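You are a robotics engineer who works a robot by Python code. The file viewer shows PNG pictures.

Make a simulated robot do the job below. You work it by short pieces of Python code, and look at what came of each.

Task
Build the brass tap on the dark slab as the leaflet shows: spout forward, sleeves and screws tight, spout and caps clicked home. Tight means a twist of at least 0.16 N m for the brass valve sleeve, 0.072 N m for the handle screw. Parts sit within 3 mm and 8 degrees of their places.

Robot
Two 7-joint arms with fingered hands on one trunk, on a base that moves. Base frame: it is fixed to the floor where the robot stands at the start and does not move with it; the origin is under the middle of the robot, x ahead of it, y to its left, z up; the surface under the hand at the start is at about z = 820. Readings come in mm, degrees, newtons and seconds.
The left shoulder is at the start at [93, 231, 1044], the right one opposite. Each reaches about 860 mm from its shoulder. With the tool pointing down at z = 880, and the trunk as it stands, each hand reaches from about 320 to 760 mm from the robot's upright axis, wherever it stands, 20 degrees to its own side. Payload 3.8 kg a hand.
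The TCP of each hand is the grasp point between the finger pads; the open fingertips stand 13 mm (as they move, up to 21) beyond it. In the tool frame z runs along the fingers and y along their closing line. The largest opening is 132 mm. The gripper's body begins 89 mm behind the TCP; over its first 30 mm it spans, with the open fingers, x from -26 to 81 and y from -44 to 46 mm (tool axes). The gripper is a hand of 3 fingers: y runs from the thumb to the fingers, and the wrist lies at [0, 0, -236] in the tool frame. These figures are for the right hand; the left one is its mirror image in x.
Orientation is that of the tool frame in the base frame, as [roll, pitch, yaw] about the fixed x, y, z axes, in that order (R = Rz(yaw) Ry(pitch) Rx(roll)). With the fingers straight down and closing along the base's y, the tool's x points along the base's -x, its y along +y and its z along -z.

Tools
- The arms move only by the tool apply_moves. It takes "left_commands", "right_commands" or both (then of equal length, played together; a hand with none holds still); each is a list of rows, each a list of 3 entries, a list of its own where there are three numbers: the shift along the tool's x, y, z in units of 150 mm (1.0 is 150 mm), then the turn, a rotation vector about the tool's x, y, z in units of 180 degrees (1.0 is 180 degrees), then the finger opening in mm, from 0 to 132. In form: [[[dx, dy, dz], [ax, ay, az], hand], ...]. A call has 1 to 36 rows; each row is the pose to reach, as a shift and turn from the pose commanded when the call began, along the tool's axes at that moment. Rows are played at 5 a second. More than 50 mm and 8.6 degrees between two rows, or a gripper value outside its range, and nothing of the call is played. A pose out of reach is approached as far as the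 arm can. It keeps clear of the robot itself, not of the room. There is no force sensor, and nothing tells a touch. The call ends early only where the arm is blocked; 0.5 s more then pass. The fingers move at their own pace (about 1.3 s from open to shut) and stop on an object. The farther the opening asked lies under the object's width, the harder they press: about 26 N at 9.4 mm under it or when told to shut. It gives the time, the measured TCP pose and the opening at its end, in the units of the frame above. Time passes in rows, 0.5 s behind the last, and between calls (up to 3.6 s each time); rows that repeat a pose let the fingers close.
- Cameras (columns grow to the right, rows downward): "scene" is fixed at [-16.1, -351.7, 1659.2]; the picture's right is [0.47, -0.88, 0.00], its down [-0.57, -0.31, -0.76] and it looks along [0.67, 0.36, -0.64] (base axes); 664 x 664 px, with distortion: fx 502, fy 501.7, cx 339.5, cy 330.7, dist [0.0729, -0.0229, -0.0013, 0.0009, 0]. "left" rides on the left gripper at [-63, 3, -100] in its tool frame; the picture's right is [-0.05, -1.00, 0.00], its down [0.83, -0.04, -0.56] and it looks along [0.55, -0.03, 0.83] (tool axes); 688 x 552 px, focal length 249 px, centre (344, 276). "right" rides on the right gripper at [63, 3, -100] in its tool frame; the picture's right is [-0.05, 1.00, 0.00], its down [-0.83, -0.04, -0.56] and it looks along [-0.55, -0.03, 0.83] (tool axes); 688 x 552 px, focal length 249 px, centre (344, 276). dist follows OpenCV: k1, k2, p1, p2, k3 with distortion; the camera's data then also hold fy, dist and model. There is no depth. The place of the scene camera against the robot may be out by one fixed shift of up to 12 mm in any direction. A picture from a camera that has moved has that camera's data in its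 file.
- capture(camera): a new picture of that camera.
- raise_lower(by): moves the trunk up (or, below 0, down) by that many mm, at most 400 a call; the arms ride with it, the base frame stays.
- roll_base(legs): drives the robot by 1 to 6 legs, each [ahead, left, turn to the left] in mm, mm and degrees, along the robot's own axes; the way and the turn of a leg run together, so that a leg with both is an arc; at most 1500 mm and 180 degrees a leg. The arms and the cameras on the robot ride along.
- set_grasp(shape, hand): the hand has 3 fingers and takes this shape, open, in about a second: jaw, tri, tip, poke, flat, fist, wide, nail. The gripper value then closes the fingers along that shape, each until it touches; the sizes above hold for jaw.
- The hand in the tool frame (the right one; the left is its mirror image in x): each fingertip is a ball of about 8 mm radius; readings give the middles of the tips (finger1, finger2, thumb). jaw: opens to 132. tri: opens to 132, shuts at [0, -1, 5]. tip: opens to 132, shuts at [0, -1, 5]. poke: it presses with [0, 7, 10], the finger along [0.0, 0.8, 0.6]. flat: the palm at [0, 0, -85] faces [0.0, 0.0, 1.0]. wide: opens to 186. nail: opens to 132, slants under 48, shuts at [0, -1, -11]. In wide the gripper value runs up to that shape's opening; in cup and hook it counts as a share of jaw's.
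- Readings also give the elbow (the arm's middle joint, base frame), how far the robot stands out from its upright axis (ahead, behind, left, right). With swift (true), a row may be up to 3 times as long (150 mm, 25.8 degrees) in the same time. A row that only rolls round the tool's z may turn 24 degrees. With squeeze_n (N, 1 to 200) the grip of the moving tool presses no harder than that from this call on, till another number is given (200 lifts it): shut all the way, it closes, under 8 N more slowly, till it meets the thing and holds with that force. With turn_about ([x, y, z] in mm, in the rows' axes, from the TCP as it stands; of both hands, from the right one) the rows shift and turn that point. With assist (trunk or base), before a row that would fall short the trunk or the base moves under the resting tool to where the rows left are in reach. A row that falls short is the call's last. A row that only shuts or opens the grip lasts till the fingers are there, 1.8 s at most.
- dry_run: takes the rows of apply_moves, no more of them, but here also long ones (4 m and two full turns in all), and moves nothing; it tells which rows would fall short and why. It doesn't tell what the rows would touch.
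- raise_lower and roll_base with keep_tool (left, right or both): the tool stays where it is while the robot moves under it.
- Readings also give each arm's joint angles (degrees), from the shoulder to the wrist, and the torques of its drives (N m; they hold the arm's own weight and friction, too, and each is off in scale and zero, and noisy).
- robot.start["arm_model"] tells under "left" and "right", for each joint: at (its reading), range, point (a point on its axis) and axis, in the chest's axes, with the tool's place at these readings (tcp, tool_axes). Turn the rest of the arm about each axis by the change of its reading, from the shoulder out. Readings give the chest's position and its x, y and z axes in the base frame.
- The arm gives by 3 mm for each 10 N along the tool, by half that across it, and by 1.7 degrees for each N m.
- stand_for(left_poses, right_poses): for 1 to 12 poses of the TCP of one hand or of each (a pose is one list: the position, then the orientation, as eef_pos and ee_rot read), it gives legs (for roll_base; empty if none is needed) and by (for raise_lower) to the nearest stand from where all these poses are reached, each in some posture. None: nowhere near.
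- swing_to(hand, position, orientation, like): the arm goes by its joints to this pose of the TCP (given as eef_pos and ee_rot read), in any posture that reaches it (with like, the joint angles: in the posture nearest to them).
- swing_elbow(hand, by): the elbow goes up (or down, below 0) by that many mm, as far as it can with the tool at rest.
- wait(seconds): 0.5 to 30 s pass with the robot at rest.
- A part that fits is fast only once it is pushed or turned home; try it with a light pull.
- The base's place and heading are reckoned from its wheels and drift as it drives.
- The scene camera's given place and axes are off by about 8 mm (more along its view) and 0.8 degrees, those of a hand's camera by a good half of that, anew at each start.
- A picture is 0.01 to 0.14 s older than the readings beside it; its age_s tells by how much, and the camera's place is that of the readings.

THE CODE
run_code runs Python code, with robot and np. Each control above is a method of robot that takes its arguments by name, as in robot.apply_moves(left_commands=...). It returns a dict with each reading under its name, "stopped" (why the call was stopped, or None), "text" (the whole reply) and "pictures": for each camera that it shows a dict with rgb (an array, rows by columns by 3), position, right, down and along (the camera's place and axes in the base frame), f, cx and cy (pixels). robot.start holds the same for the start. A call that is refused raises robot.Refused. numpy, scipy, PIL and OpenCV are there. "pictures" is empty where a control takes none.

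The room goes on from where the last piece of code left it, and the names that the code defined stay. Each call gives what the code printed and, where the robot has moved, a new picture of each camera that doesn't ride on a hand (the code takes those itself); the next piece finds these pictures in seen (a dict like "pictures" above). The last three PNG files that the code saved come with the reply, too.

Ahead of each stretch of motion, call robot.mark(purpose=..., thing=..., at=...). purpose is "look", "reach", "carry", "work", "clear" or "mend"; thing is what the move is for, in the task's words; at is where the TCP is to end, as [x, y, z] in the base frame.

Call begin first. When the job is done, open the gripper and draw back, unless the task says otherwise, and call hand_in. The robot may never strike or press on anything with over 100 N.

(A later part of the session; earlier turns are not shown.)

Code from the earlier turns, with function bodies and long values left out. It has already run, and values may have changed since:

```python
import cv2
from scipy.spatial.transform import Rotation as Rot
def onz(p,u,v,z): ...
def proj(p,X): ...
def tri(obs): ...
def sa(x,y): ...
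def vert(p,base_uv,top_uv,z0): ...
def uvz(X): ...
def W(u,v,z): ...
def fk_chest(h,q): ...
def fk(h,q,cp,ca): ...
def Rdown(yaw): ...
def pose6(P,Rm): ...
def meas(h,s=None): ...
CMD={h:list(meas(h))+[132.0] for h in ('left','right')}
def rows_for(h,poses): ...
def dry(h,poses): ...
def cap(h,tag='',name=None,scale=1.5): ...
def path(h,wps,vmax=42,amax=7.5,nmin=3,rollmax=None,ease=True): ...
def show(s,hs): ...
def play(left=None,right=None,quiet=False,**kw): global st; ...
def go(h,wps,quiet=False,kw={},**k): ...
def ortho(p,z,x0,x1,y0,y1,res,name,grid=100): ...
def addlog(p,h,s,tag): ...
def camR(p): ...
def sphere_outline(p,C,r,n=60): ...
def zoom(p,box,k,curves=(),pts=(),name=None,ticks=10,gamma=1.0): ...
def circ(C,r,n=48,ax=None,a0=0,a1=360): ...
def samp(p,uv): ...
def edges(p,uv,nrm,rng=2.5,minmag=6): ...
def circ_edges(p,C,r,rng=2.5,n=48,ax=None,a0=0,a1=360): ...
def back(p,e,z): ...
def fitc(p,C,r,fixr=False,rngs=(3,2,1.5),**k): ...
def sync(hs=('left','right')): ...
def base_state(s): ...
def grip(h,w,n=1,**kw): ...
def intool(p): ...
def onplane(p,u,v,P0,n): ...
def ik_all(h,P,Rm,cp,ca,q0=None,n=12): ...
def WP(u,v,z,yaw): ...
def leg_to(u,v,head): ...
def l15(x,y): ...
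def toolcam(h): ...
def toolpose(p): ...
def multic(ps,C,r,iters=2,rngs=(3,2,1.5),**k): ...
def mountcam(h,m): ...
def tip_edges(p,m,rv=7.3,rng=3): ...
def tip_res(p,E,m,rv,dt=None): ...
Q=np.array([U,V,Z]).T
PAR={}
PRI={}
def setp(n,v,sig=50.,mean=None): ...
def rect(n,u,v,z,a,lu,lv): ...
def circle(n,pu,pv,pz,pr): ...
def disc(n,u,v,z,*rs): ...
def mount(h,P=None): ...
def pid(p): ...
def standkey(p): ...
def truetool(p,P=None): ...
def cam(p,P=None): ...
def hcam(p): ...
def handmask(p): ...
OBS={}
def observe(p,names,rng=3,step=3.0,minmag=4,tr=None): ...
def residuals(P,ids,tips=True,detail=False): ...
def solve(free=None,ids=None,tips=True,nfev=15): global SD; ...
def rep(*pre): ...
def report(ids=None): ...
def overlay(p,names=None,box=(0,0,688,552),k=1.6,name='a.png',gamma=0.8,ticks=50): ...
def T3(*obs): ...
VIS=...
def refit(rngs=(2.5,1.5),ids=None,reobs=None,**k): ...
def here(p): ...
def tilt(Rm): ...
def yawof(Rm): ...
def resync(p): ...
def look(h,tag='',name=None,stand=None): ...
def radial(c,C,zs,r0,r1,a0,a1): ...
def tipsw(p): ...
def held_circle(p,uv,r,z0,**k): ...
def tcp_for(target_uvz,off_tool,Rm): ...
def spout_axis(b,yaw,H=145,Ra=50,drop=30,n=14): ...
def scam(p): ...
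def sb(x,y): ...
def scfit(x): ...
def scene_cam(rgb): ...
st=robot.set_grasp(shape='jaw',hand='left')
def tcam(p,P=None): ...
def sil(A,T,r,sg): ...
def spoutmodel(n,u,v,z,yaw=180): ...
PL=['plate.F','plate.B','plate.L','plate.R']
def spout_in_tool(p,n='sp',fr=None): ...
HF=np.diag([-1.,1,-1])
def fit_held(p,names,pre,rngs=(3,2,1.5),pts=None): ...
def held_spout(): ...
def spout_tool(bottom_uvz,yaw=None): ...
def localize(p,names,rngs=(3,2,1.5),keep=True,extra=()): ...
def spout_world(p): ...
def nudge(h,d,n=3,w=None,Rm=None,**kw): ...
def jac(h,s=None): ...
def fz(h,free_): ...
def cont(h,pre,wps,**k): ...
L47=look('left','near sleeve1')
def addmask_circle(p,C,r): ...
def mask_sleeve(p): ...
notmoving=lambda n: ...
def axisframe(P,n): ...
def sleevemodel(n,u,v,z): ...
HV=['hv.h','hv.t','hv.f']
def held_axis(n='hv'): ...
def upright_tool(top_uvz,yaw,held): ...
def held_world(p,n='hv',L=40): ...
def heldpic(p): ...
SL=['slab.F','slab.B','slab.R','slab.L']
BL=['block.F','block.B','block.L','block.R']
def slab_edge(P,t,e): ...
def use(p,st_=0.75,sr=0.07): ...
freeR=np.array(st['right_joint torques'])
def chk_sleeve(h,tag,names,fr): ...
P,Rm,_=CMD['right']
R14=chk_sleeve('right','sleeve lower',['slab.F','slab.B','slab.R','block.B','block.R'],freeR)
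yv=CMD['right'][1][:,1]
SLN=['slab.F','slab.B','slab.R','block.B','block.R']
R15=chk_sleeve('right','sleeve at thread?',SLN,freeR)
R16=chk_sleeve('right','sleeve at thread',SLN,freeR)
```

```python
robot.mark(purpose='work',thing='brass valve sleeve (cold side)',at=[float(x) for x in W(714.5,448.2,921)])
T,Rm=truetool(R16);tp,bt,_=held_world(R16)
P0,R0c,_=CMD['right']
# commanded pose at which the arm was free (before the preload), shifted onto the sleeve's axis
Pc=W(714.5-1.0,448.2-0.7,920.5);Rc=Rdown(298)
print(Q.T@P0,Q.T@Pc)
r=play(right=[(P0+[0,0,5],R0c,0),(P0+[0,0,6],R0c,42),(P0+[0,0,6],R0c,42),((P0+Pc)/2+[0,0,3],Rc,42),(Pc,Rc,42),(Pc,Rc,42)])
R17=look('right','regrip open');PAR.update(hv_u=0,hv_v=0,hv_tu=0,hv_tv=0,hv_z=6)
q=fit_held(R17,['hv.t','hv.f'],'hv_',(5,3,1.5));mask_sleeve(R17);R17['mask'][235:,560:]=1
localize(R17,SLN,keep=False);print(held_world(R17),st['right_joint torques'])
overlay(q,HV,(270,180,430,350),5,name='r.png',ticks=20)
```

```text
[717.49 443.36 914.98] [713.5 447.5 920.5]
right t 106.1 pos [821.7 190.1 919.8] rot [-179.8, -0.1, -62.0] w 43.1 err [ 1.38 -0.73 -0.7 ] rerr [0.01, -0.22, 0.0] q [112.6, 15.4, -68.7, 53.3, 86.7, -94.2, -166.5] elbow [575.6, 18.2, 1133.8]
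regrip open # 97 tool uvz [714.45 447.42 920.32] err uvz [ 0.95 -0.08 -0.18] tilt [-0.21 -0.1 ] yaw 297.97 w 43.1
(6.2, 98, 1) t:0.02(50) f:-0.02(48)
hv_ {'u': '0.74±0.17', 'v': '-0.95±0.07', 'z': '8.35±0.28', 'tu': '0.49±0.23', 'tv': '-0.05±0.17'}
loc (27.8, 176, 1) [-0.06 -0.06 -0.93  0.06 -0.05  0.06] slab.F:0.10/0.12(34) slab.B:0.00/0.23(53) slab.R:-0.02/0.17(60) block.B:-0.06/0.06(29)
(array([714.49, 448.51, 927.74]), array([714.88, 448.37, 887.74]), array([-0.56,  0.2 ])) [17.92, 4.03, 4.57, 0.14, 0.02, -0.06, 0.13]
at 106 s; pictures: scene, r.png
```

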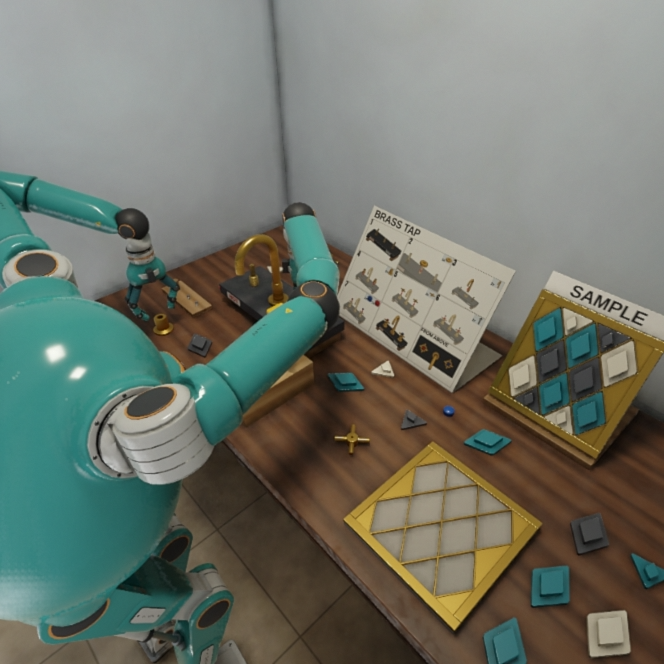

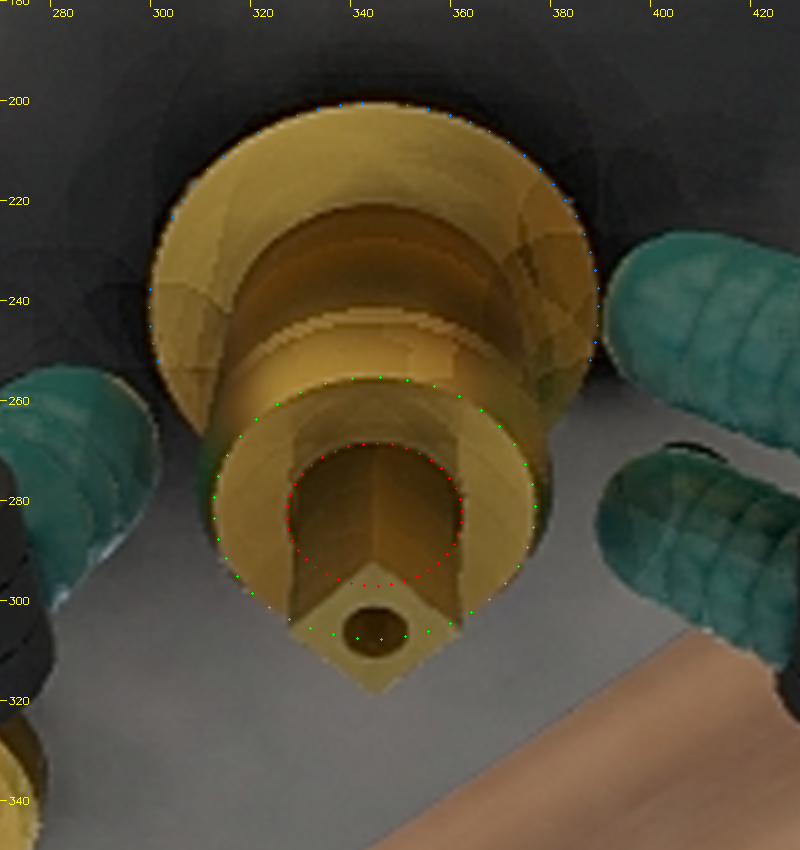

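```python
def roll(h,deg,dz=0.,w=None,pre=(),post=0,step=23.5,w_list=None,**kw):
    """pure roll about the tool's z (positive = clockwise seen from above); pre: openings held in place first"""
    global st
    P,Rm,w0=CMD[h];w=w0 if w is None else w
    n=int(np.ceil(abs(deg)/step));n+=1 if n>4 else 0
    v=np.ones(n)
    if n>5: v[0]=v[-1]=0.5
    t=np.cumsum(v)/v.sum()
    rows=[[[0,0,0],[0,0,0],float(x)] for x in pre]
    rows+=[[[0,0,float(dz*x/150)],[0,0,float(deg*x/180)],float(w)] for x in t]
    rows+=[rows[-1]]*post
    r=robot.apply_moves(**{h+'_commands':rows},**kw);st=r
    CMD[h]=[P+Rm[:,2]*dz,Rm@Rot.from_euler('z',deg,degrees=True).as_matrix(),w]
    show(r,[h]);print('   torques',r[h+'_joint torques'],'tips',r[h+'_fingertips'])
    if r['stopped']: print(r['text'])
    return r
Pc=CMD['right'][0]+Rc@np.array([-0.6,-0.95,4.5])
r=play(right=[((Pc+CMD['right'][0])/2,Rc,42),(Pc,Rc,42),(Pc,Rc,0)],squeeze_n=16);print(r['right_fingertips'])
r=roll('right',330,dz=3.0)
R18=look('right','after stroke 1')
PAR.update(hv_u=0,hv_v=0,hv_tu=0,hv_tv=0,hv_z=12)
q=fit_held(R18,['hv.t','hv.f'],'hv_',(5,3,1.5));mask_sleeve(R18)
localize(R18,['slab.F','slab.B','slab.R'],keep=False);print(held_world(R18))
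overlay(q,HV,(270,180,430,350),5,name='r.png',ticks=20)
```

```text
right t 108.1 pos [822.9 191.4 916.2] rot [-179.8, -0.1, -62.0] w 23.4 err [ 2.02 -0.4   0.2 ] rerr [0.01, -0.22, 0.0] q [112.5, 14.9, -68.8, 52.6, 86.5, -93.9, -166.8] elbow [579.5, 17.7, 1132.2]
[[11.5, 20.3, 6.1], [-12.1, 19.9, 6.7], [-0.1, -21.6, 3.8]]
right t 111.7 pos [823.1 191.8 913.4] rot [179.9, 0.1, -32.0] w 23.5 err [ 2.22 -0.    0.4 ] rerr [-0.03, 0.14, 0.0] q [109.5, 13.3, -62.1, 52.2, 79.8, -97.4, 162.5] elbow [579.7, 21.5, 1120.6]
   torques [15.93, 4.37, 3.32, 0.07, -0.38, -0.53, 0.1] tips [[12.0, 19.4, 5.6], [-11.7, 18.7, 4.7], [-0.1, -21.6, 3.8]]
after stroke 1 # 99 tool uvz [715.64 448.8  914.33] err uvz [1.93 0.19 1.33] tilt [-0.05  0.08] yaw 328.12 w 23.5
(8.2, 77, 0) t:0.04(38) f:-0.03(39)
hv_ {'u': '0.16±0.18', 'v': '0.62±0.09', 'z': '12.42±0.30', 'tu': '0.76±0.22', 'tv': '0.16±0.20'}
loc (21.5, 99, 0) [-0.47  0.86 -0.03  0.04  0.01 -0.09] slab.F:-0.01/0.10(23) slab.B:0.01/0.20(42) slab.R:0.01/0.30(34)
(array([714.62, 448.9 , 926.72]), array([715.18, 448.87, 886.72]), array([-0.81,  0.05]))
at 112 s; pictures: scene, r.png
```

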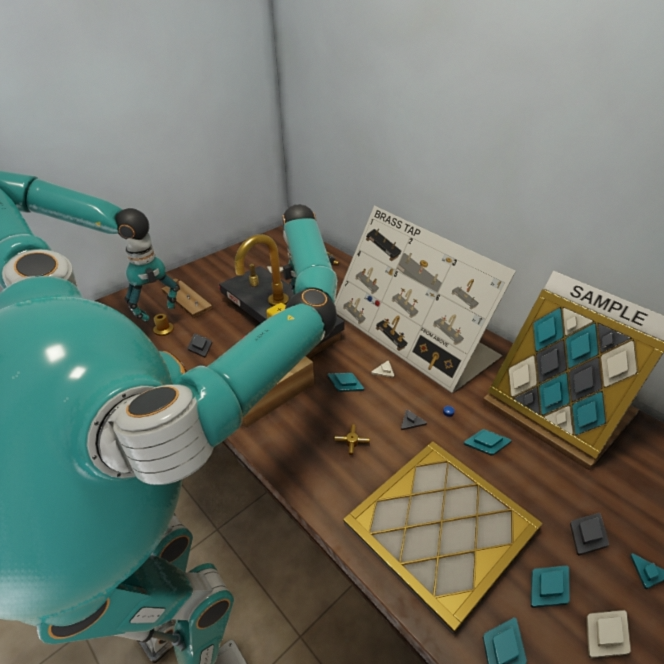

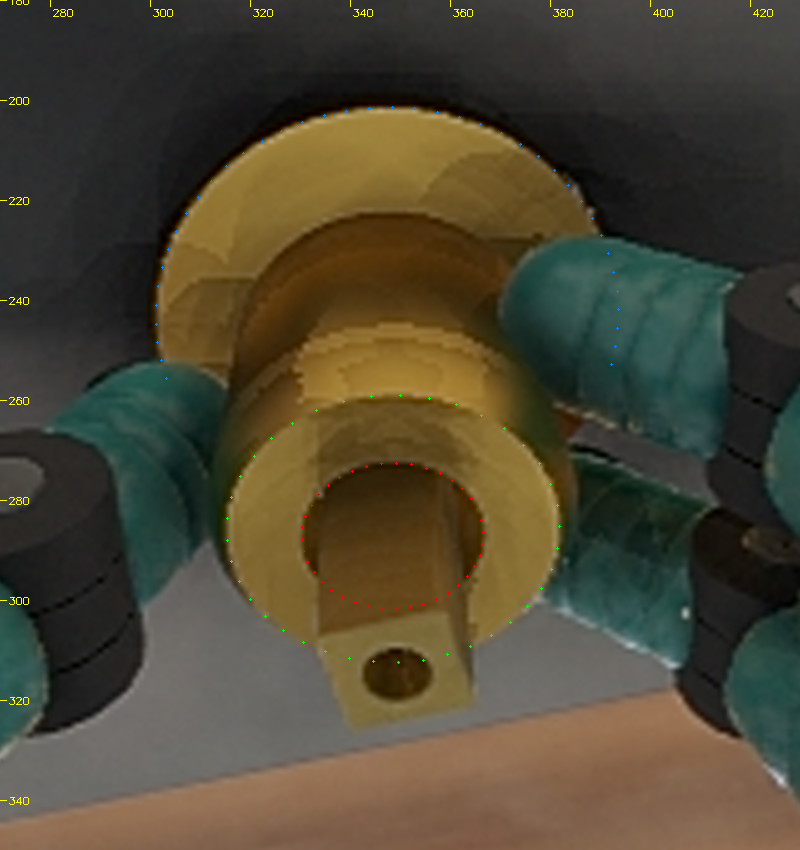

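```python
def protrusion(p,guess=15,z0=8,u0=0,v0=0):
    PAR.update(hv_u=u0,hv_v=v0,hv_tu=0.5,hv_tv=0,hv_z=z0)
    q=heldpic(p);i=pid(q)
    for rng in (5,3,1.5): observe(q,['hv.t','hv.f'],rng);solve(free=lambda n:n.startswith('hv_'),ids=[i],tips=False)
    [OBS.pop(k) for k in [k for k in OBS if k[0]==i]]
    b,Rm=axisframe(PAR,'hv');c=tcam(q)
    # darkest blob along the axis
    hs=np.arange(guess-5,guess+6,0.5);val=[samp(c,proj(c,circ(b+Rm[:,2]*h_,1.3,8))).mean()-samp(c,proj(c,circ(b+Rm[:,2]*h_,3.6,12))).mean() for h_ in hs]
    h_=hs[int(np.argmin(val))]
    for it in range(2):
        a=fitc(c,b+Rm[:,2]*h_,2.4,rngs=(2,1.5));o=c['position'];w=a[0]-o
        s=np.linalg.lstsq(np.c_[Rm[:,2],-w],o-b,rcond=None)[0];h_=s[0]
    return round(float(h_),2),b,a[1:]
print(protrusion(R16,15,5.8,5.8),protrusion(R17),protrusion(R18,16,12))
```

```text
(15.32, array([5.93, 0.48, 5.55]), (2.52, 0.07, 48)) (15.27, array([ 0.73, -0.95,  8.36]), (2.55, 0.02, 48)) (16.64, array([ 0.15,  0.63, 12.43]), (2.56, 0.02, 48))
at 112 s; pictures: none, as the robot has not moved
```

```python
def stroke(h,deg=330,wopen=42,dz=1.35,dzb=0.0,sq=16):
    roll(h,-deg,dz=dzb,w=wopen,pre=(wopen,))
    return roll(h,deg,dz=dz,w=0,pre=(0,),squeeze_n=sq)
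last=16.64
for k in range(4):
    r=stroke('right',dzb=-0.0 if k else -0.5)
    p=look('right',f'after stroke {k+2}');pr_,b,_=protrusion(p,last+1,12.5);print('   protrusion',pr_,'advance',round(pr_-last,2),b)
    adv=pr_-last;last=pr_
    if adv<1.0 or r['stopped'] or abs(r['right_joint torques'][6]-0.11)>0.15: break
zoom(p,(270,180,430,350),5,name='r.png',ticks=20)
```

```text
right t 116.4 pos [823.  191.9 914.1] rot [179.9, -0.3, -61.6] w 41.3 err [2.12 0.1  0.6 ] rerr [-0.31, -0.05, 0.4] q [112.2, 14.5, -69.4, 52.0, 86.7, -93.5, -167.6] elbow [579.0, 20.9, 1137.5]
   torques [17.29, 4.8, 4.59, 0.68, -0.02, -0.11, 0.17] tips [[12.6, 28.9, 4.7], [-11.6, 28.7, 5.0], [-0.3, -30.3, 3.9]]
right t 121.1 pos [822.1 191.8 911.9] rot [179.7, -0.1, -31.9] w 23.8 err [ 1.22 -0.   -0.25] rerr [-0.31, 0.07, 0.1] q [109.2, 12.9, -62.4, 51.6, 79.7, -97.1, 162.3] elbow [576.1, 23.1, 1116.9]
   torques [17.11, 5.16, 4.19, 0.15, -0.55, -0.29, 0.19] tips [[11.9, 20.1, 4.9], [-12.1, 19.1, 4.8], [1.1, -20.0, 3.4]]
after stroke 2 # 104 tool uvz [714.84 449.07 912.58] err uvz [1.14 0.46 0.43] tilt [0.03 0.19] yaw 328.06 w 23.8
   protrusion 17.9 advance 1.26 [ 0.21  1.36 13.29]
right t 125.8 pos [822.7 191.6 912.6] rot [179.9, 0.0, -61.6] w 42.1 err [ 1.82 -0.2   0.45] rerr [-0.05, 0.09, 0.4] q [112.7, 14.5, -70.3, 51.6, 87.7, -93.0, -167.7] elbow [578.2, 21.1, 1133.0]
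   torques [17.87, 3.96, 4.58, 0.09, 0.03, -0.16, 0.16] tips [[12.7, 29.3, 4.8], [-11.9, 29.2, 4.8], [0.3, -30.7, 4.0]]
right t 130.3 pos [821.6 193.2 910.6] rot [-179.8, -0.1, -32.1] w 24.3 err [ 0.72  1.4  -0.2 ] rerr [0.12, -0.19, -0.1] q [109.2, 13.3, -63.2, 52.2, 80.5, -96.4, 162.6] elbow [578.5, 20.3, 1119.4]
   torques [17.81, 5.0, 4.19, 0.16, -0.6, -0.35, 0.17] tips [[12.3, 19.0, 4.9], [-11.9, 19.3, 4.6], [0.0, -20.3, 3.9]]
after stroke 3 # 106 tool uvz [715.48 449.45 911.73] err uvz [1.77 0.84 0.93] tilt [ 0.01 -0.06] yaw 328.0 w 24.3
   protrusion 19.33 advance 1.43 [-0.16  0.97 12.94]
right t 134.9 pos [821.5 191.8 912.4] rot [-179.8, -0.1, -61.6] w 41.8 err [ 0.62 -0.    1.6 ] rerr [0.01, -0.22, 0.4] q [111.9, 14.5, -68.9, 52.1, 86.2, -93.5, -167.5] elbow [575.9, 20.9, 1129.1]
   torques [17.31, 4.53, 4.56, 0.66, -0.05, -0.14, 0.11] tips [[12.3, 28.7, 5.1], [-11.7, 27.7, 5.1], [-0.3, -30.4, 4.7]]
right t 139.3 pos [829.7 191.9 909.9] rot [-179.7, -0.5, -31.9] w 17.0 err [8.82 0.1  0.45] rerr [-0.01, -0.58, 0.1] q [109.8, 12.8, -63.4, 50.4, 80.3, -95.8, 161.4] elbow [578.2, 26.5, 1119.8]
   torques [13.36, 1.43, 3.27, 3.22, 2.87, -4.1, 0.46] tips [[11.2, -6.4, -4.4], [-11.7, 24.7, 6.5], [0.1, -16.4, 3.5]]
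after stroke 4 # 108 tool uvz [722.8  450.13 910.37] err uvz [9.09 1.53 0.92] tilt [-0.46 -0.15] yaw 328.12 w 17.0
   protrusion 20.32 advance 0.99 [ 1.01  0.27 11.1 ]
at 139 s; pictures: scene, r.png
```

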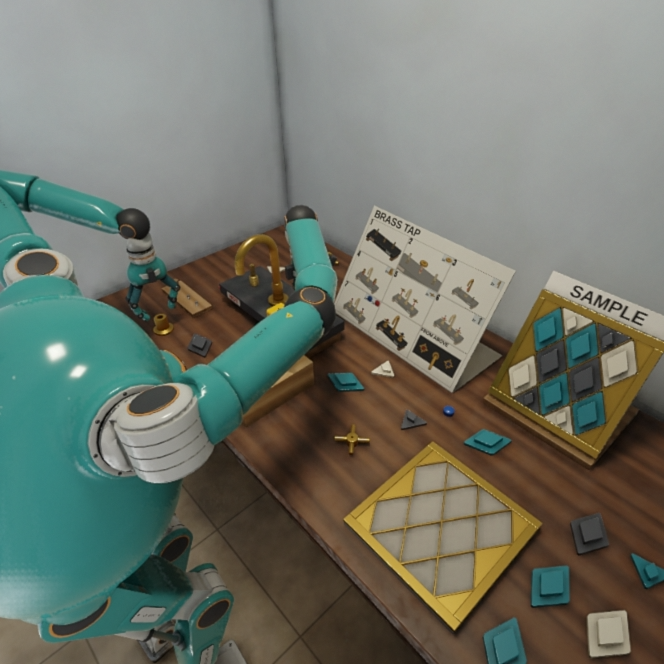

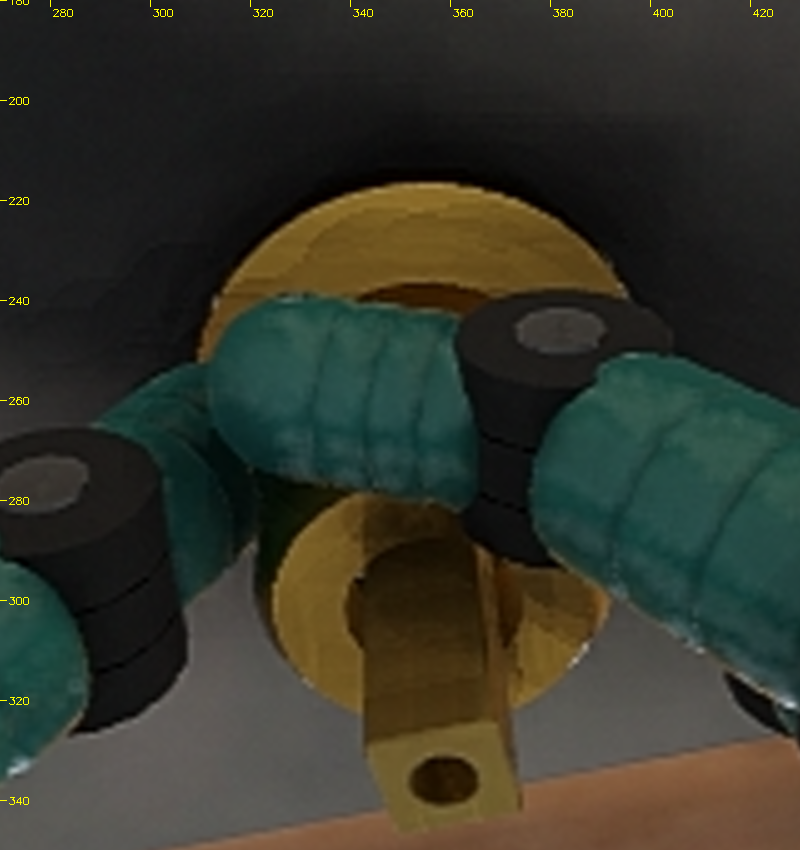

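```python
r=roll('right',-30,w=42,pre=(42,42),step=15)
t0=r['right_joint torques'][6]
p=look('right','open after stroke 4');print(protrusion(p,20.5,12.5))
r=grip('right',0,squeeze_n=200);t1=r['right_joint torques'][6];print(r['right_fingertips'],t1)
r=roll('right',14,step=5)
p=look('right','twist');print(protrusion(p,20.5,12.5))
zoom(p,(270,180,430,350),5,name='r.png',ticks=20)
```

```text
right t 141.6 pos [820.6 190.3 908.6] rot [179.7, -0.2, -1.7] w 57.6 err [-0.28 -1.5  -0.85] rerr [-0.31, -0.19, 0.3] q [109.4, 13.4, -63.6, 52.3, 80.3, -96.4, 132.5] elbow [574.9, 21.4, 1119.0]
   torques [17.2, 3.9, 4.36, 1.37, -0.02, -0.06, 0.18] tips [[12.2, 67.2, 3.5], [-12.5, 23.7, 3.9], [-0.1, -30.4, 4.9]]
open after stroke 4 # 110 tool uvz [715.42 449.48 909.52] err uvz [1.71 0.88 0.07] tilt [-0.23  0.22] yaw 358.19 w 57.6
(19.7, array([ 0.7 ,  0.67, 14.02]), (2.57, 0.03, 48))
right t 143.2 pos [821.3 191.7 910. ] rot [179.8, -0.2, -1.9] w 24.2 err [ 0.42 -0.1   0.55] rerr [-0.21, -0.19, 0.1] q [109.4, 13.3, -63.5, 52.3, 80.4, -96.3, 132.6] elbow [579.6, 19.5, 1120.9]
[[11.9, 18.9, 4.5], [-12.5, 19.8, 4.2], [-0.1, -21.0, 3.7]] 0.12
right t 144.3 pos [823.5 193.3 907.9] rot [179.5, -0.2, -15.5] w 23.4 err [ 2.62  1.5  -1.55] rerr [-0.54, -0.06, 0.5] q [110.0, 13.2, -64.6, 51.7, 81.3, -96.0, 146.1] elbow [579.4, 20.8, 1121.2]
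   torques [17.46, 3.79, 4.47, 0.47, 0.27, -0.52, 0.41] tips [[11.6, 18.3, 4.0], [-12.5, 19.8, 4.2], [-0.7, -19.5, 3.5]]
twist # 112 tool uvz [715.56 449.97 909.94] err uvz [1.85 1.36 0.49] tilt [-0.06  0.37] yaw 344.48 w 23.4
(19.78, array([ 1.64,  1.37, 14.11]), (2.58, 0.04, 48))
at 144 s; pictures: scene, r.png
```

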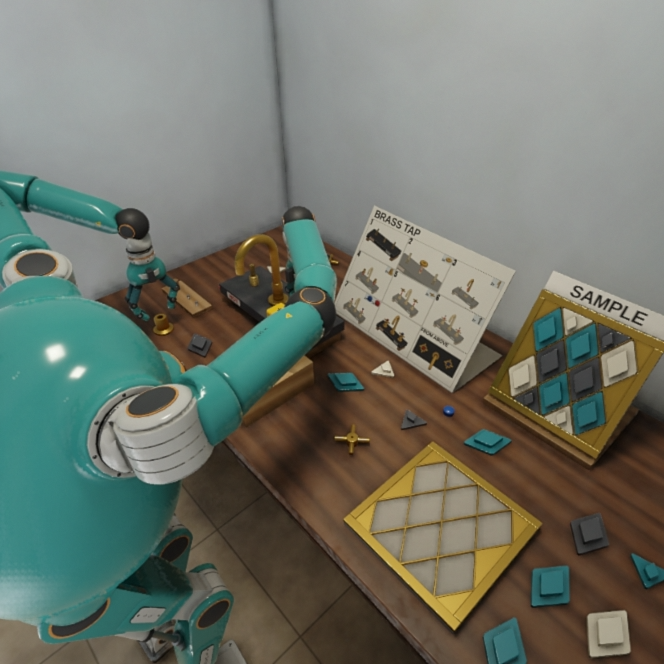

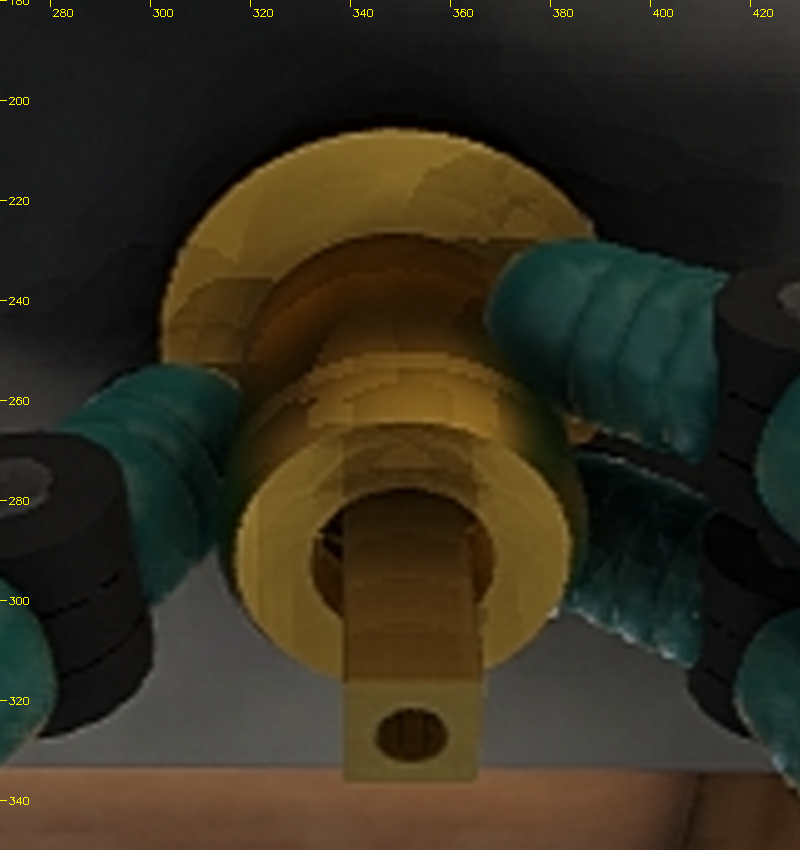

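```python
L48=look('left','above sleeve1')
PAR.update(hv_u=0,hv_v=0,hv_tu=0,hv_tv=0,hv_z=-24);PRI['hv_z']=(-24,20)
q=heldpic(L48);c=tcam(q);T,Rm=truetool(L48)
C=HF@Rm.T@(Q@np.array([PAR['sl1_u'],PAR['sl1_v'],PAR['sl1_z']])-T);PAR.update(hv_u=C[0],hv_v=C[1],hv_z=C[2]);print(C)
PRI['hv_tu']=(0,0.2);PRI['hv_tv']=(0,0.2)
q=fit_held(L48,HV,'hv_',(4,2,1.5));print(held_world(L48))
PRI['hv_tu']=(0,10);PRI['hv_tv']=(0,10)
S1top=held_world(L48)[0]
resync(L48)
robot.mark(purpose='reach',thing='brass valve sleeve (hot side), while the right hand draws clear',at=[float(x) for x in W(S1top[0],S1top[1],S1top[2]-12)])
P,Rm,_=CMD['right']
pre=[(P,Rm,0),(P,Rm,44),(P,Rm,46),(P+[0,0,6],Rm,46)]
pr=cont('right',pre,[(P+[0,0,55],Rdown(340),50),(W(712,425,985),Rdown(320),55)],vmax=20)
pl=path('left',[(W(S1top[0],S1top[1],S1top[2]+4),Rdown(245),48),(W(S1top[0],S1top[1],S1top[2]-12),Rdown(245),46)],vmax=6)
r=play(left=pl,right=pr)
L49=look('left','around sleeve1');PAR.update(hv_u=0,hv_v=0,hv_tu=0,hv_tv=0,hv_z=12)
q=fit_held(L49,HV,'hv_',(5,3,1.5))
R19=look('right','cold sleeve done','r.png')
overlay(q,HV,(270,180,430,350),5,name='l.png',ticks=20)
```

```text
above sleeve1 # 114 tool uvz [463.03 736.17 885.78] err uvz [-0.37  1.77  0.78] tilt [ 0.08 -0.12] yaw 244.59 w 53.6
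[ -2.46  -0.94 -24.03]
(19.4, 111, 0) h:-0.38(25) t:0.25(45) f:-0.07(41)
hv_ {'u': '-1.91±0.19', 'v': '-1.11±0.08', 'z': '-23.23±0.40', 'tu': '-0.00±0.17', 'tv': '-0.04±0.15'}
(array([463.89, 734.2 , 862.55]), array([463.81, 734.28, 822.55]), array([ 0.12, -0.13]))
left t 146.7 pos [677.7 540.5 851.9] rot [179.9, 0.1, -115.0] w 46.0 err [ 0.05 -2.67  1.35] rerr [0.13, 0.05, 0.0] q [103.2, 113.5, -102.2, 139.9, -93.2, 65.1, 42.6] elbow [550.2, 773.9, 1212.6]
right t 146.7 pos [813.5 171.3 986.2] rot [179.8, -0.4, -40.2] w 54.4 err [1.92 1.26 1.2 ] rerr [-0.41, -0.18, -0.2] q [114.6, 18.5, -60.5, 55.9, 84.4, -102.9, 171.5] elbow [574.1, 2.0, 1160.3]
around sleeve1 # 117 tool uvz [465.26 732.56 850.14] err uvz [ 1.37 -1.63 -0.4 ] tilt [ 0.09 -0.06] yaw 245.17 w 46.0
(11.5, 132, 1) h:-0.02(31) t:0.02(54) f:-0.02(47)
hv_ {'u': '1.35±0.17', 'v': '0.64±0.06', 'z': '11.70±0.25', 'tu': '-0.46±0.23', 'tv': '-0.09±0.17'}
cold sleeve done # 119 tool uvz [714.28 427.22 985.16] err uvz [2.28 2.22 0.16] tilt [-0.3   0.32] yaw 319.78 w 54.4
at 147 s; pictures: scene, r.png, l.png
```

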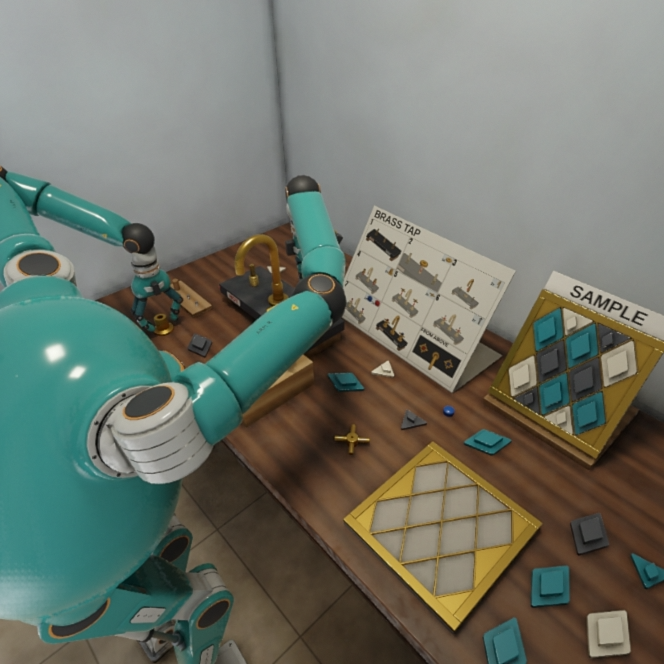

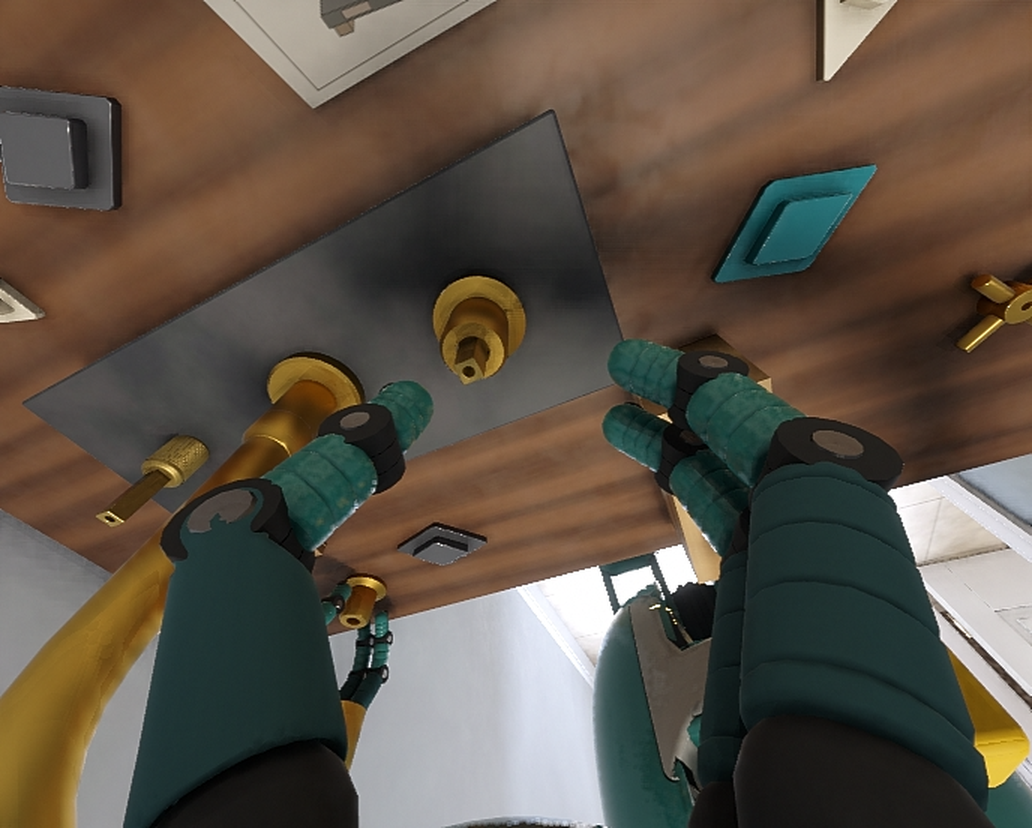

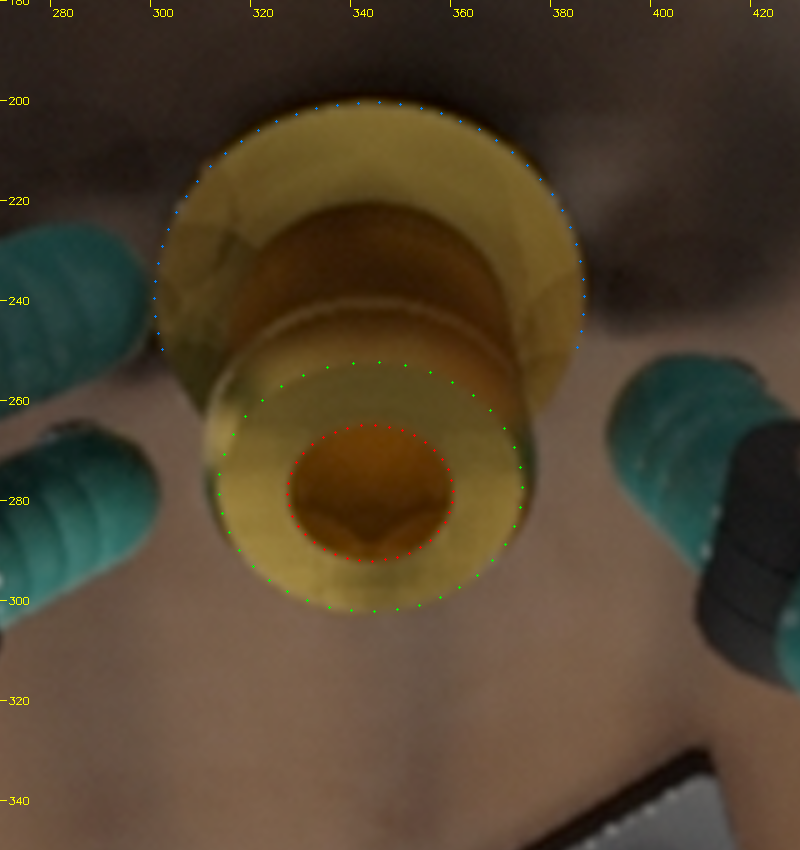

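```python
use(R19);VIS[pid(R19)]=['slab.F','slab.B','slab.R','slab.L','cold.0','hot.0']
for k,x in zip('uvz',(714.5,448.2,943.)): PAR['cold_'+k]=x
P,Rm,_=CMD['left'];Pc=P+Rm@np.array([-1.3,0.3,0])
r=play(left=[(Pc,Rm,46),(Pc,Rm,0),(Pc,Rm,0)],squeeze_n=20);print(r['left_fingertips'])
robot.mark(purpose='carry',thing='brass valve sleeve (hot side), while the right hand reaches for a cross handle',at=[float(x) for x in W(714.8,668.1,915)])
resync(R19)
pl=path('left',[(Pc+[0,0,30],Rdown(250),0),(W(540,730,965),Rdown(290),0),(W(668,700,995),Rdown(345),0)],vmax=30)
pr=path('right',[(W(705,300,1000),Rdown(20),60),(W(650,190,975),Rdown(85),70),(W(585,135,915),Rdown(150),76)],vmax=30,amax=8.2)
print(len(pl),len(pr))
r=play(left=pl,right=pr)
L50=look('left','near hot');R20=look('right','above handle1','r.png')
PAR.update(hv_u=0,hv_v=1,hv_tu=0,hv_tv=0,hv_z=12)
q=fit_held(L50,HV,'hv_',(5,3,1.5))
overlay(L50,SL+['hot.0','rp.0'],name='l.png')
```

```text
left t 148.4 pos [678.7 543.  849.9] rot [179.9, 0.1, -114.9] w 24.5 err [ 0.78 -1.47 -0.65] rerr [0.13, 0.05, 0.1] q [103.1, 113.7, -102.2, 139.7, -93.1, 65.1, 42.2] elbow [547.1, 781.9, 1215.9]
[[-12.1, 19.5, 4.4], [11.5, 20.0, 5.6], [-0.1, -19.0, 3.5]]
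14 25
left t 153.9 pos [860.4 443.7 994.3] rot [179.9, 0.1, -15.0] w 24.5 err [ 0.9  -0.68 -0.7 ] rerr [-0.07, 0.12, 0.0] q [119.6, 85.1, -91.7, 96.3, -72.2, 87.6, 130.1] elbow [667.2, 671.8, 1237.5]
right t 153.9 pos [594.8 -65.2 914.2] rot [179.6, -0.3, 150.1] w 74.7 err [-2.28 -2.39 -0.8 ] rerr [0.5, 0.06, 0.1] q [86.7, 75.7, -56.7, 119.8, 93.4, -92.5, -15.7] elbow [360.3, -250.1, 1134.2]
near hot # 120 tool uvz [667.83 698.4  994.63] err uvz [-0.17 -1.6  -0.37] tilt [0.24 0.12] yaw 345.18 w 24.5
above handle1 # 121 tool uvz [585.11 133.95 915.57] err uvz [ 0.11 -1.05  0.57] tilt [ 0.33 -0.3 ] yaw 150.18 w 74.7
(17.8, 103, 0) h:-0.21(31) t:0.16(35) f:-0.03(37)
hv_ {'u': '-0.06±0.18', 'v': '1.60±0.07', 'z': '12.95±0.25', 'tu': '-0.92±0.23', 'tv': '1.09±0.20'}
at 154 s; pictures: scene, r.png, l.png
```

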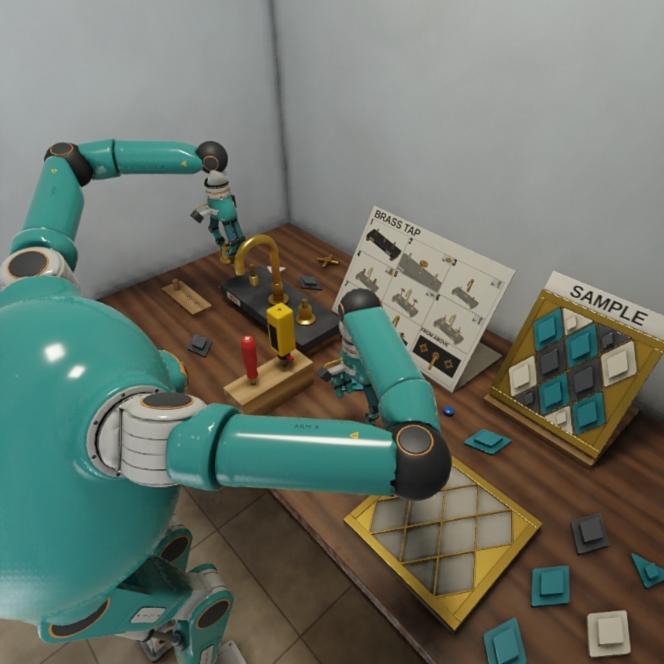

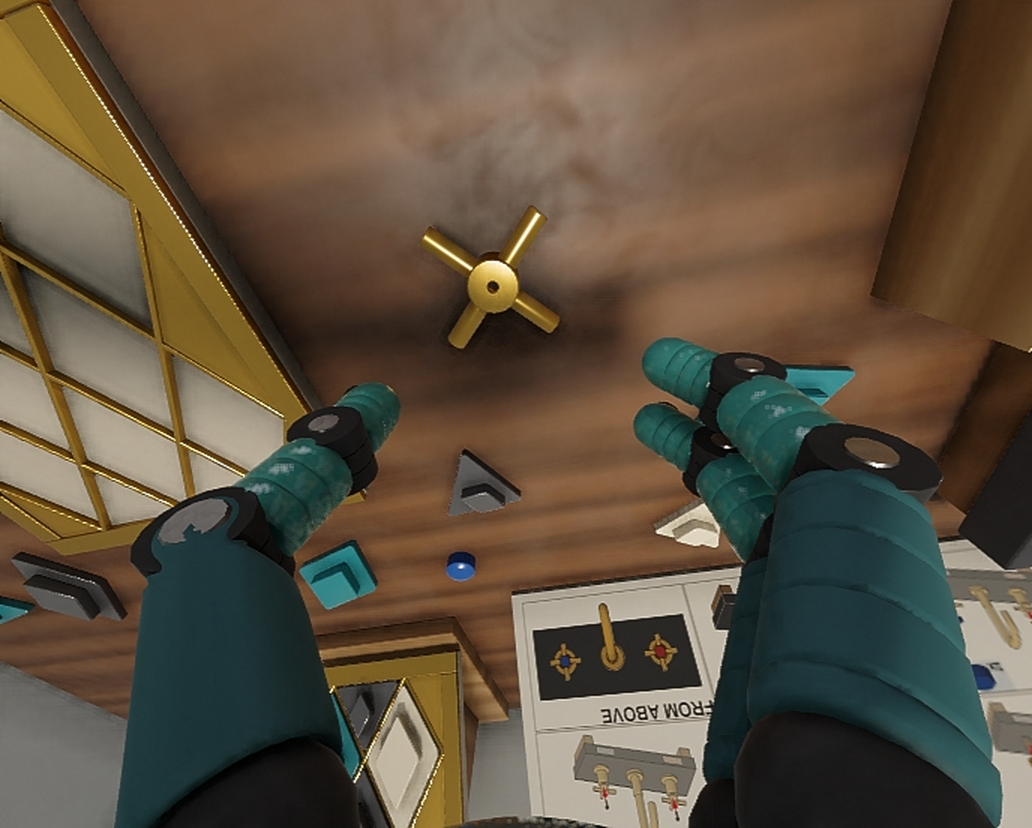

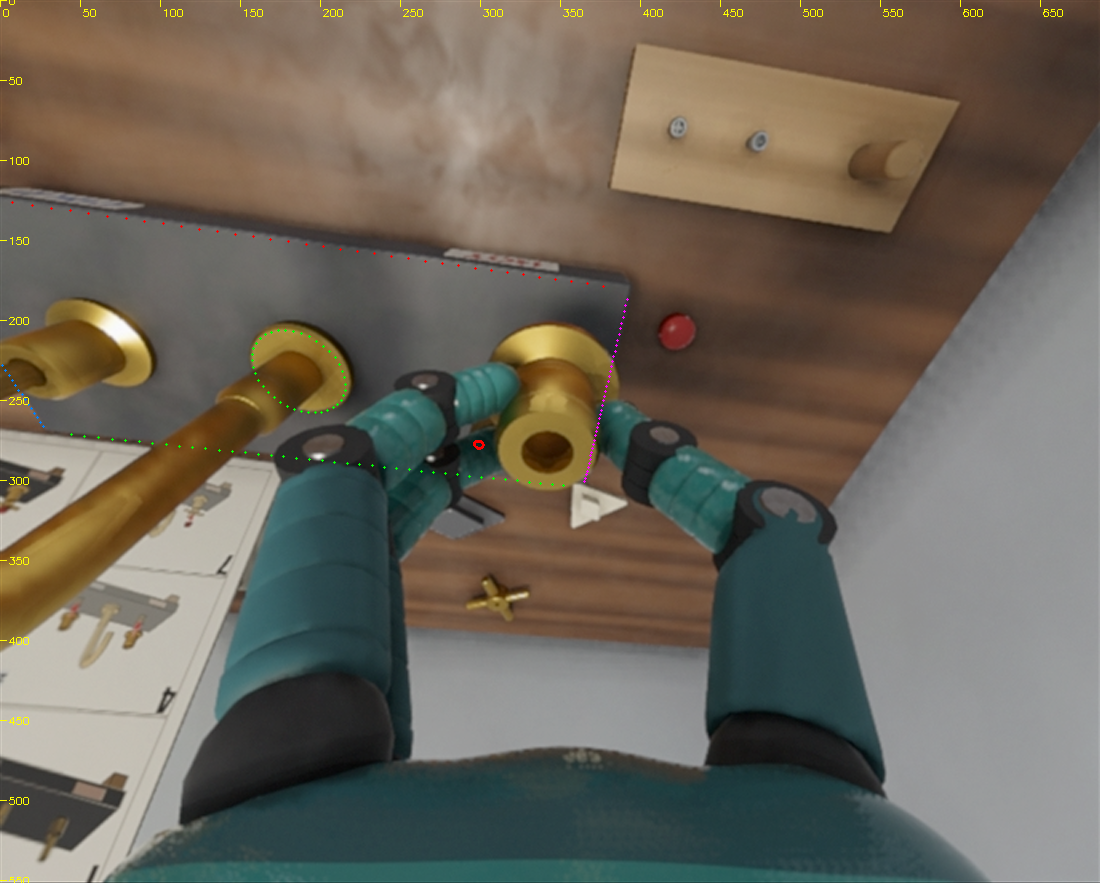

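```python
def mask_sleeve(p,zt=-12):
    m=handmask(p);c=hcam(p);pts=np.vstack([proj(c,circ([0,0,zt+41],29,24)),proj(c,circ([0,0,zt],20,24))]).astype(np.int32);cv2.fillConvexPoly(m,cv2.convexHull(pts),1)
mask_sleeve(L50);use(L50);L50['mask'][225:330,60:190]=1
PAR['sc2_r0']=4.2;PAR['sc2_z']=845;PAR['sc2_v']=793.3
VIS[pid(L50)]=['slab.B','slab.L','rp.0','sc1.0','sc2.0']+PL
VIS[pid(L47)]=[n for n in VIS[pid(L47)]]+['sc1.0','sc2.0']
refit((3,2,1.5),reobs=[pid(L50),pid(R19),pid(L47)],free=notmoving)
rep('m_left','m_right','slab_','hot_','cold_','rp_','sc1','sc2',f'n{pid(L50)}_',f'n{pid(R19)}_');report([pid(L50),pid(R19)])
q=fit_held(L50,HV,'hv_',(2,1.5))
HOT=np.array([PAR['hot_u'],PAR['hot_v'],942]);print(HOT)
resync(L50)
w=upright_tool([HOT[0],HOT[1],990],379,held_axis())
print(dry('left',[(w[0],w[1],0)]))
```

```text
(908.5, 4686, 4) 16.3 s
m_left {'0': '-3.80±0.21', '1': '1.55±0.16', '2': '-6.15±0.40', '3': '0.14±0.03', '4': '0.08±0.04', '5': '-0.23±0.06'}
m_right {'0': '-0.85±0.27', '1': '-1.34±0.18', '2': '3.31±0.45', '3': '0.01±0.05', '4': '0.23±0.06', '5': '-0.25±0.07'}
slab_ {'u': '714.28±0.21', 'v': '557.91±0.21', 'z': '880.03±0.44', 'a': '-0.19±0.06', 'lu': '138.86±0.16', 'lv': '358.71±0.35'}
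hot_ {'u': '714.50±0.24', 'v': '668.50±0.23', 'z': '939.43±0.44', 'r0': '2.10±0.03'}
cold_ {'u': '714.21±0.25', 'v': '447.99±0.25', 'z': '941.61±0.44', 'r0': '2.04±0.03'}
rp_ {'u': '714.11±0.22', 'v': '558.15±0.21', 'z': '888.82±0.48', 'r0': '25.32±0.05'}
sc1 {'_u': '574.73±0.30', '_v': '750.51±0.27', '_z': '843.96±0.50', '_r0': '3.60±0.05'}
sc2 {'_u': '574.80±0.33', '_v': '793.42±0.30', '_z': '845.47±0.51', '_r0': '3.86±0.05'}
n120_ {'0': '1.15±0.39', '1': '-0.72±0.33', '2': '-0.55±0.27', '3': '-0.01±0.05', '4': '-0.04±0.07', '5': '-0.11±0.04'}
n119_ {'0': '-0.62±0.31', '1': '-1.29±0.29', '2': '-0.48±0.34', '3': '-0.04±0.05', '4': '0.08±0.06', '5': '-0.04±0.05'}
120:slab.L -0.53/0.89(9); 120:rp.0 -0.04/0.08(18); 120:sc1.0 -0.03/0.14(16); 120:sc2.0 0.03/0.15(10); 120:plate.F -0.06/0.11(60); 120:plate.B -0.03/0.14(54); 120:plate.L -0.02/0.06(28); 120:plate.R -0.12/0.12(28); 119:slab.F 0.70/0.84(22); 119:slab.B -0.11/0.11(50); 119:slab.R 0.11/0.15(42); 119:slab.L -0.07/0.13(32); 119:cold.0 0.50/0.50(13); 119:hot.0 -0.36/0.39(14)
(17.7, 103, 0) h:-0.21(31) t:0.16(35) f:-0.03(37)
hv_ {'u': '-0.26±0.18', 'v': '1.68±0.07', 'z': '12.71±0.25', 'tu': '-0.88±0.24', 'tv': '1.10±0.20'}
[714.5 668.5 942. ]
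every row is in reach
left fingertips at the last pose, as now bent (base frame): [[888.0, 380.0, 973.0], [911.0, 386.0, 974.0], [887.0, 419.0, 975.0]]
at 154 s; pictures: scene
```

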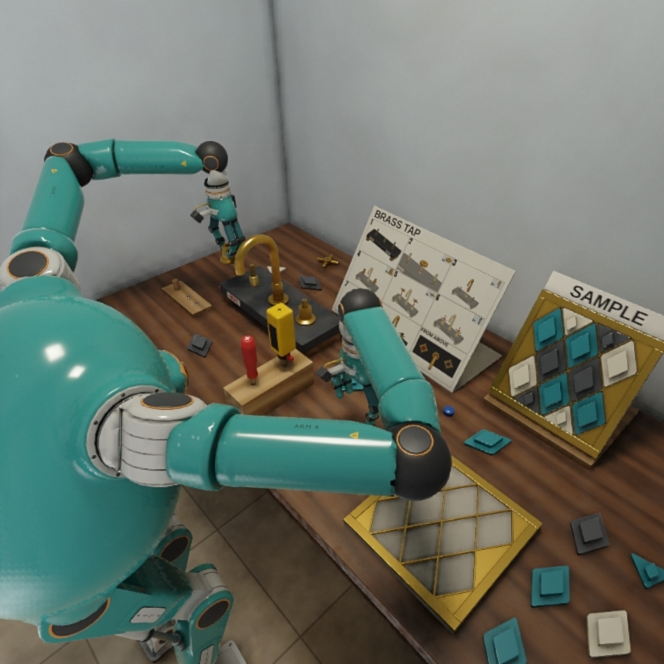

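```python
w=upright_tool([HOT[0],HOT[1],990],379,held_axis())
r=go('left',[(w[0]+W(-4,3,6),w[1],0),(w[0],w[1],0)],vmax=16,amax=7.5)
freeL=np.array(st['left_joint torques'])
def chk_sleeve(h,tag,names,fr,cv=HV):
    p=look(h,tag);q=fit_held(p,cv,'hv_',(2.5,1.5));mask_sleeve(p)
    localize(p,names,keep=False);print('sleeve',held_world(p),'Fz',round(fz(h,fr),1),st[h+'_joint torques']);return p
L51=chk_sleeve('left','sleeve over hot',['slab.F','slab.B','slab.L','rp.0'],freeL)
overlay(L51,SL+['hot.0','rp.0']+PL,name='l.png')
```

```text
left t 155.5 pos [891.5 403.3 978. ] rot [178.9, -0.9, 19.0] w 24.5 err [-1.19  2.5   0.75] rerr [0.0, -0.02, -0.01] q [118.5, 76.9, -92.7, 88.5, -73.3, 84.2, 164.0] elbow [692.2, 631.7, 1228.0]
sleeve over hot # 124 tool uvz [711.67 671.1  977.01] err uvz [-1.89  1.5  -0.25] tilt [-1.48  0.21] yaw 19.13 w 24.5
(16.8, 106, 0) h:-0.16(31) t:0.19(38) f:-0.03(37)
hv_ {'u': '-0.37±0.18', 'v': '1.64±0.07', 'z': '12.50±0.25', 'tu': '-1.04±0.23', 'tv': '1.14±0.20'}
loc (38.2, 116, 0) [ 1.25 -0.86 -0.25  0.02 -0.01 -0.12] slab.F:-0.15/0.15(26) slab.B:0.11/0.12(21) slab.L:0.19/0.27(18) rp.0:-0.14/0.17(51)
sleeve (array([714.1 , 669.67, 989.29]), array([714.07, 669.72, 949.29]), array([ 0.04, -0.07])) Fz 0.0 [10.1, 1.22, 5.54, -1.64, -0.04, -0.04, -0.02]
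at 156 s; pictures: scene, l.png
```

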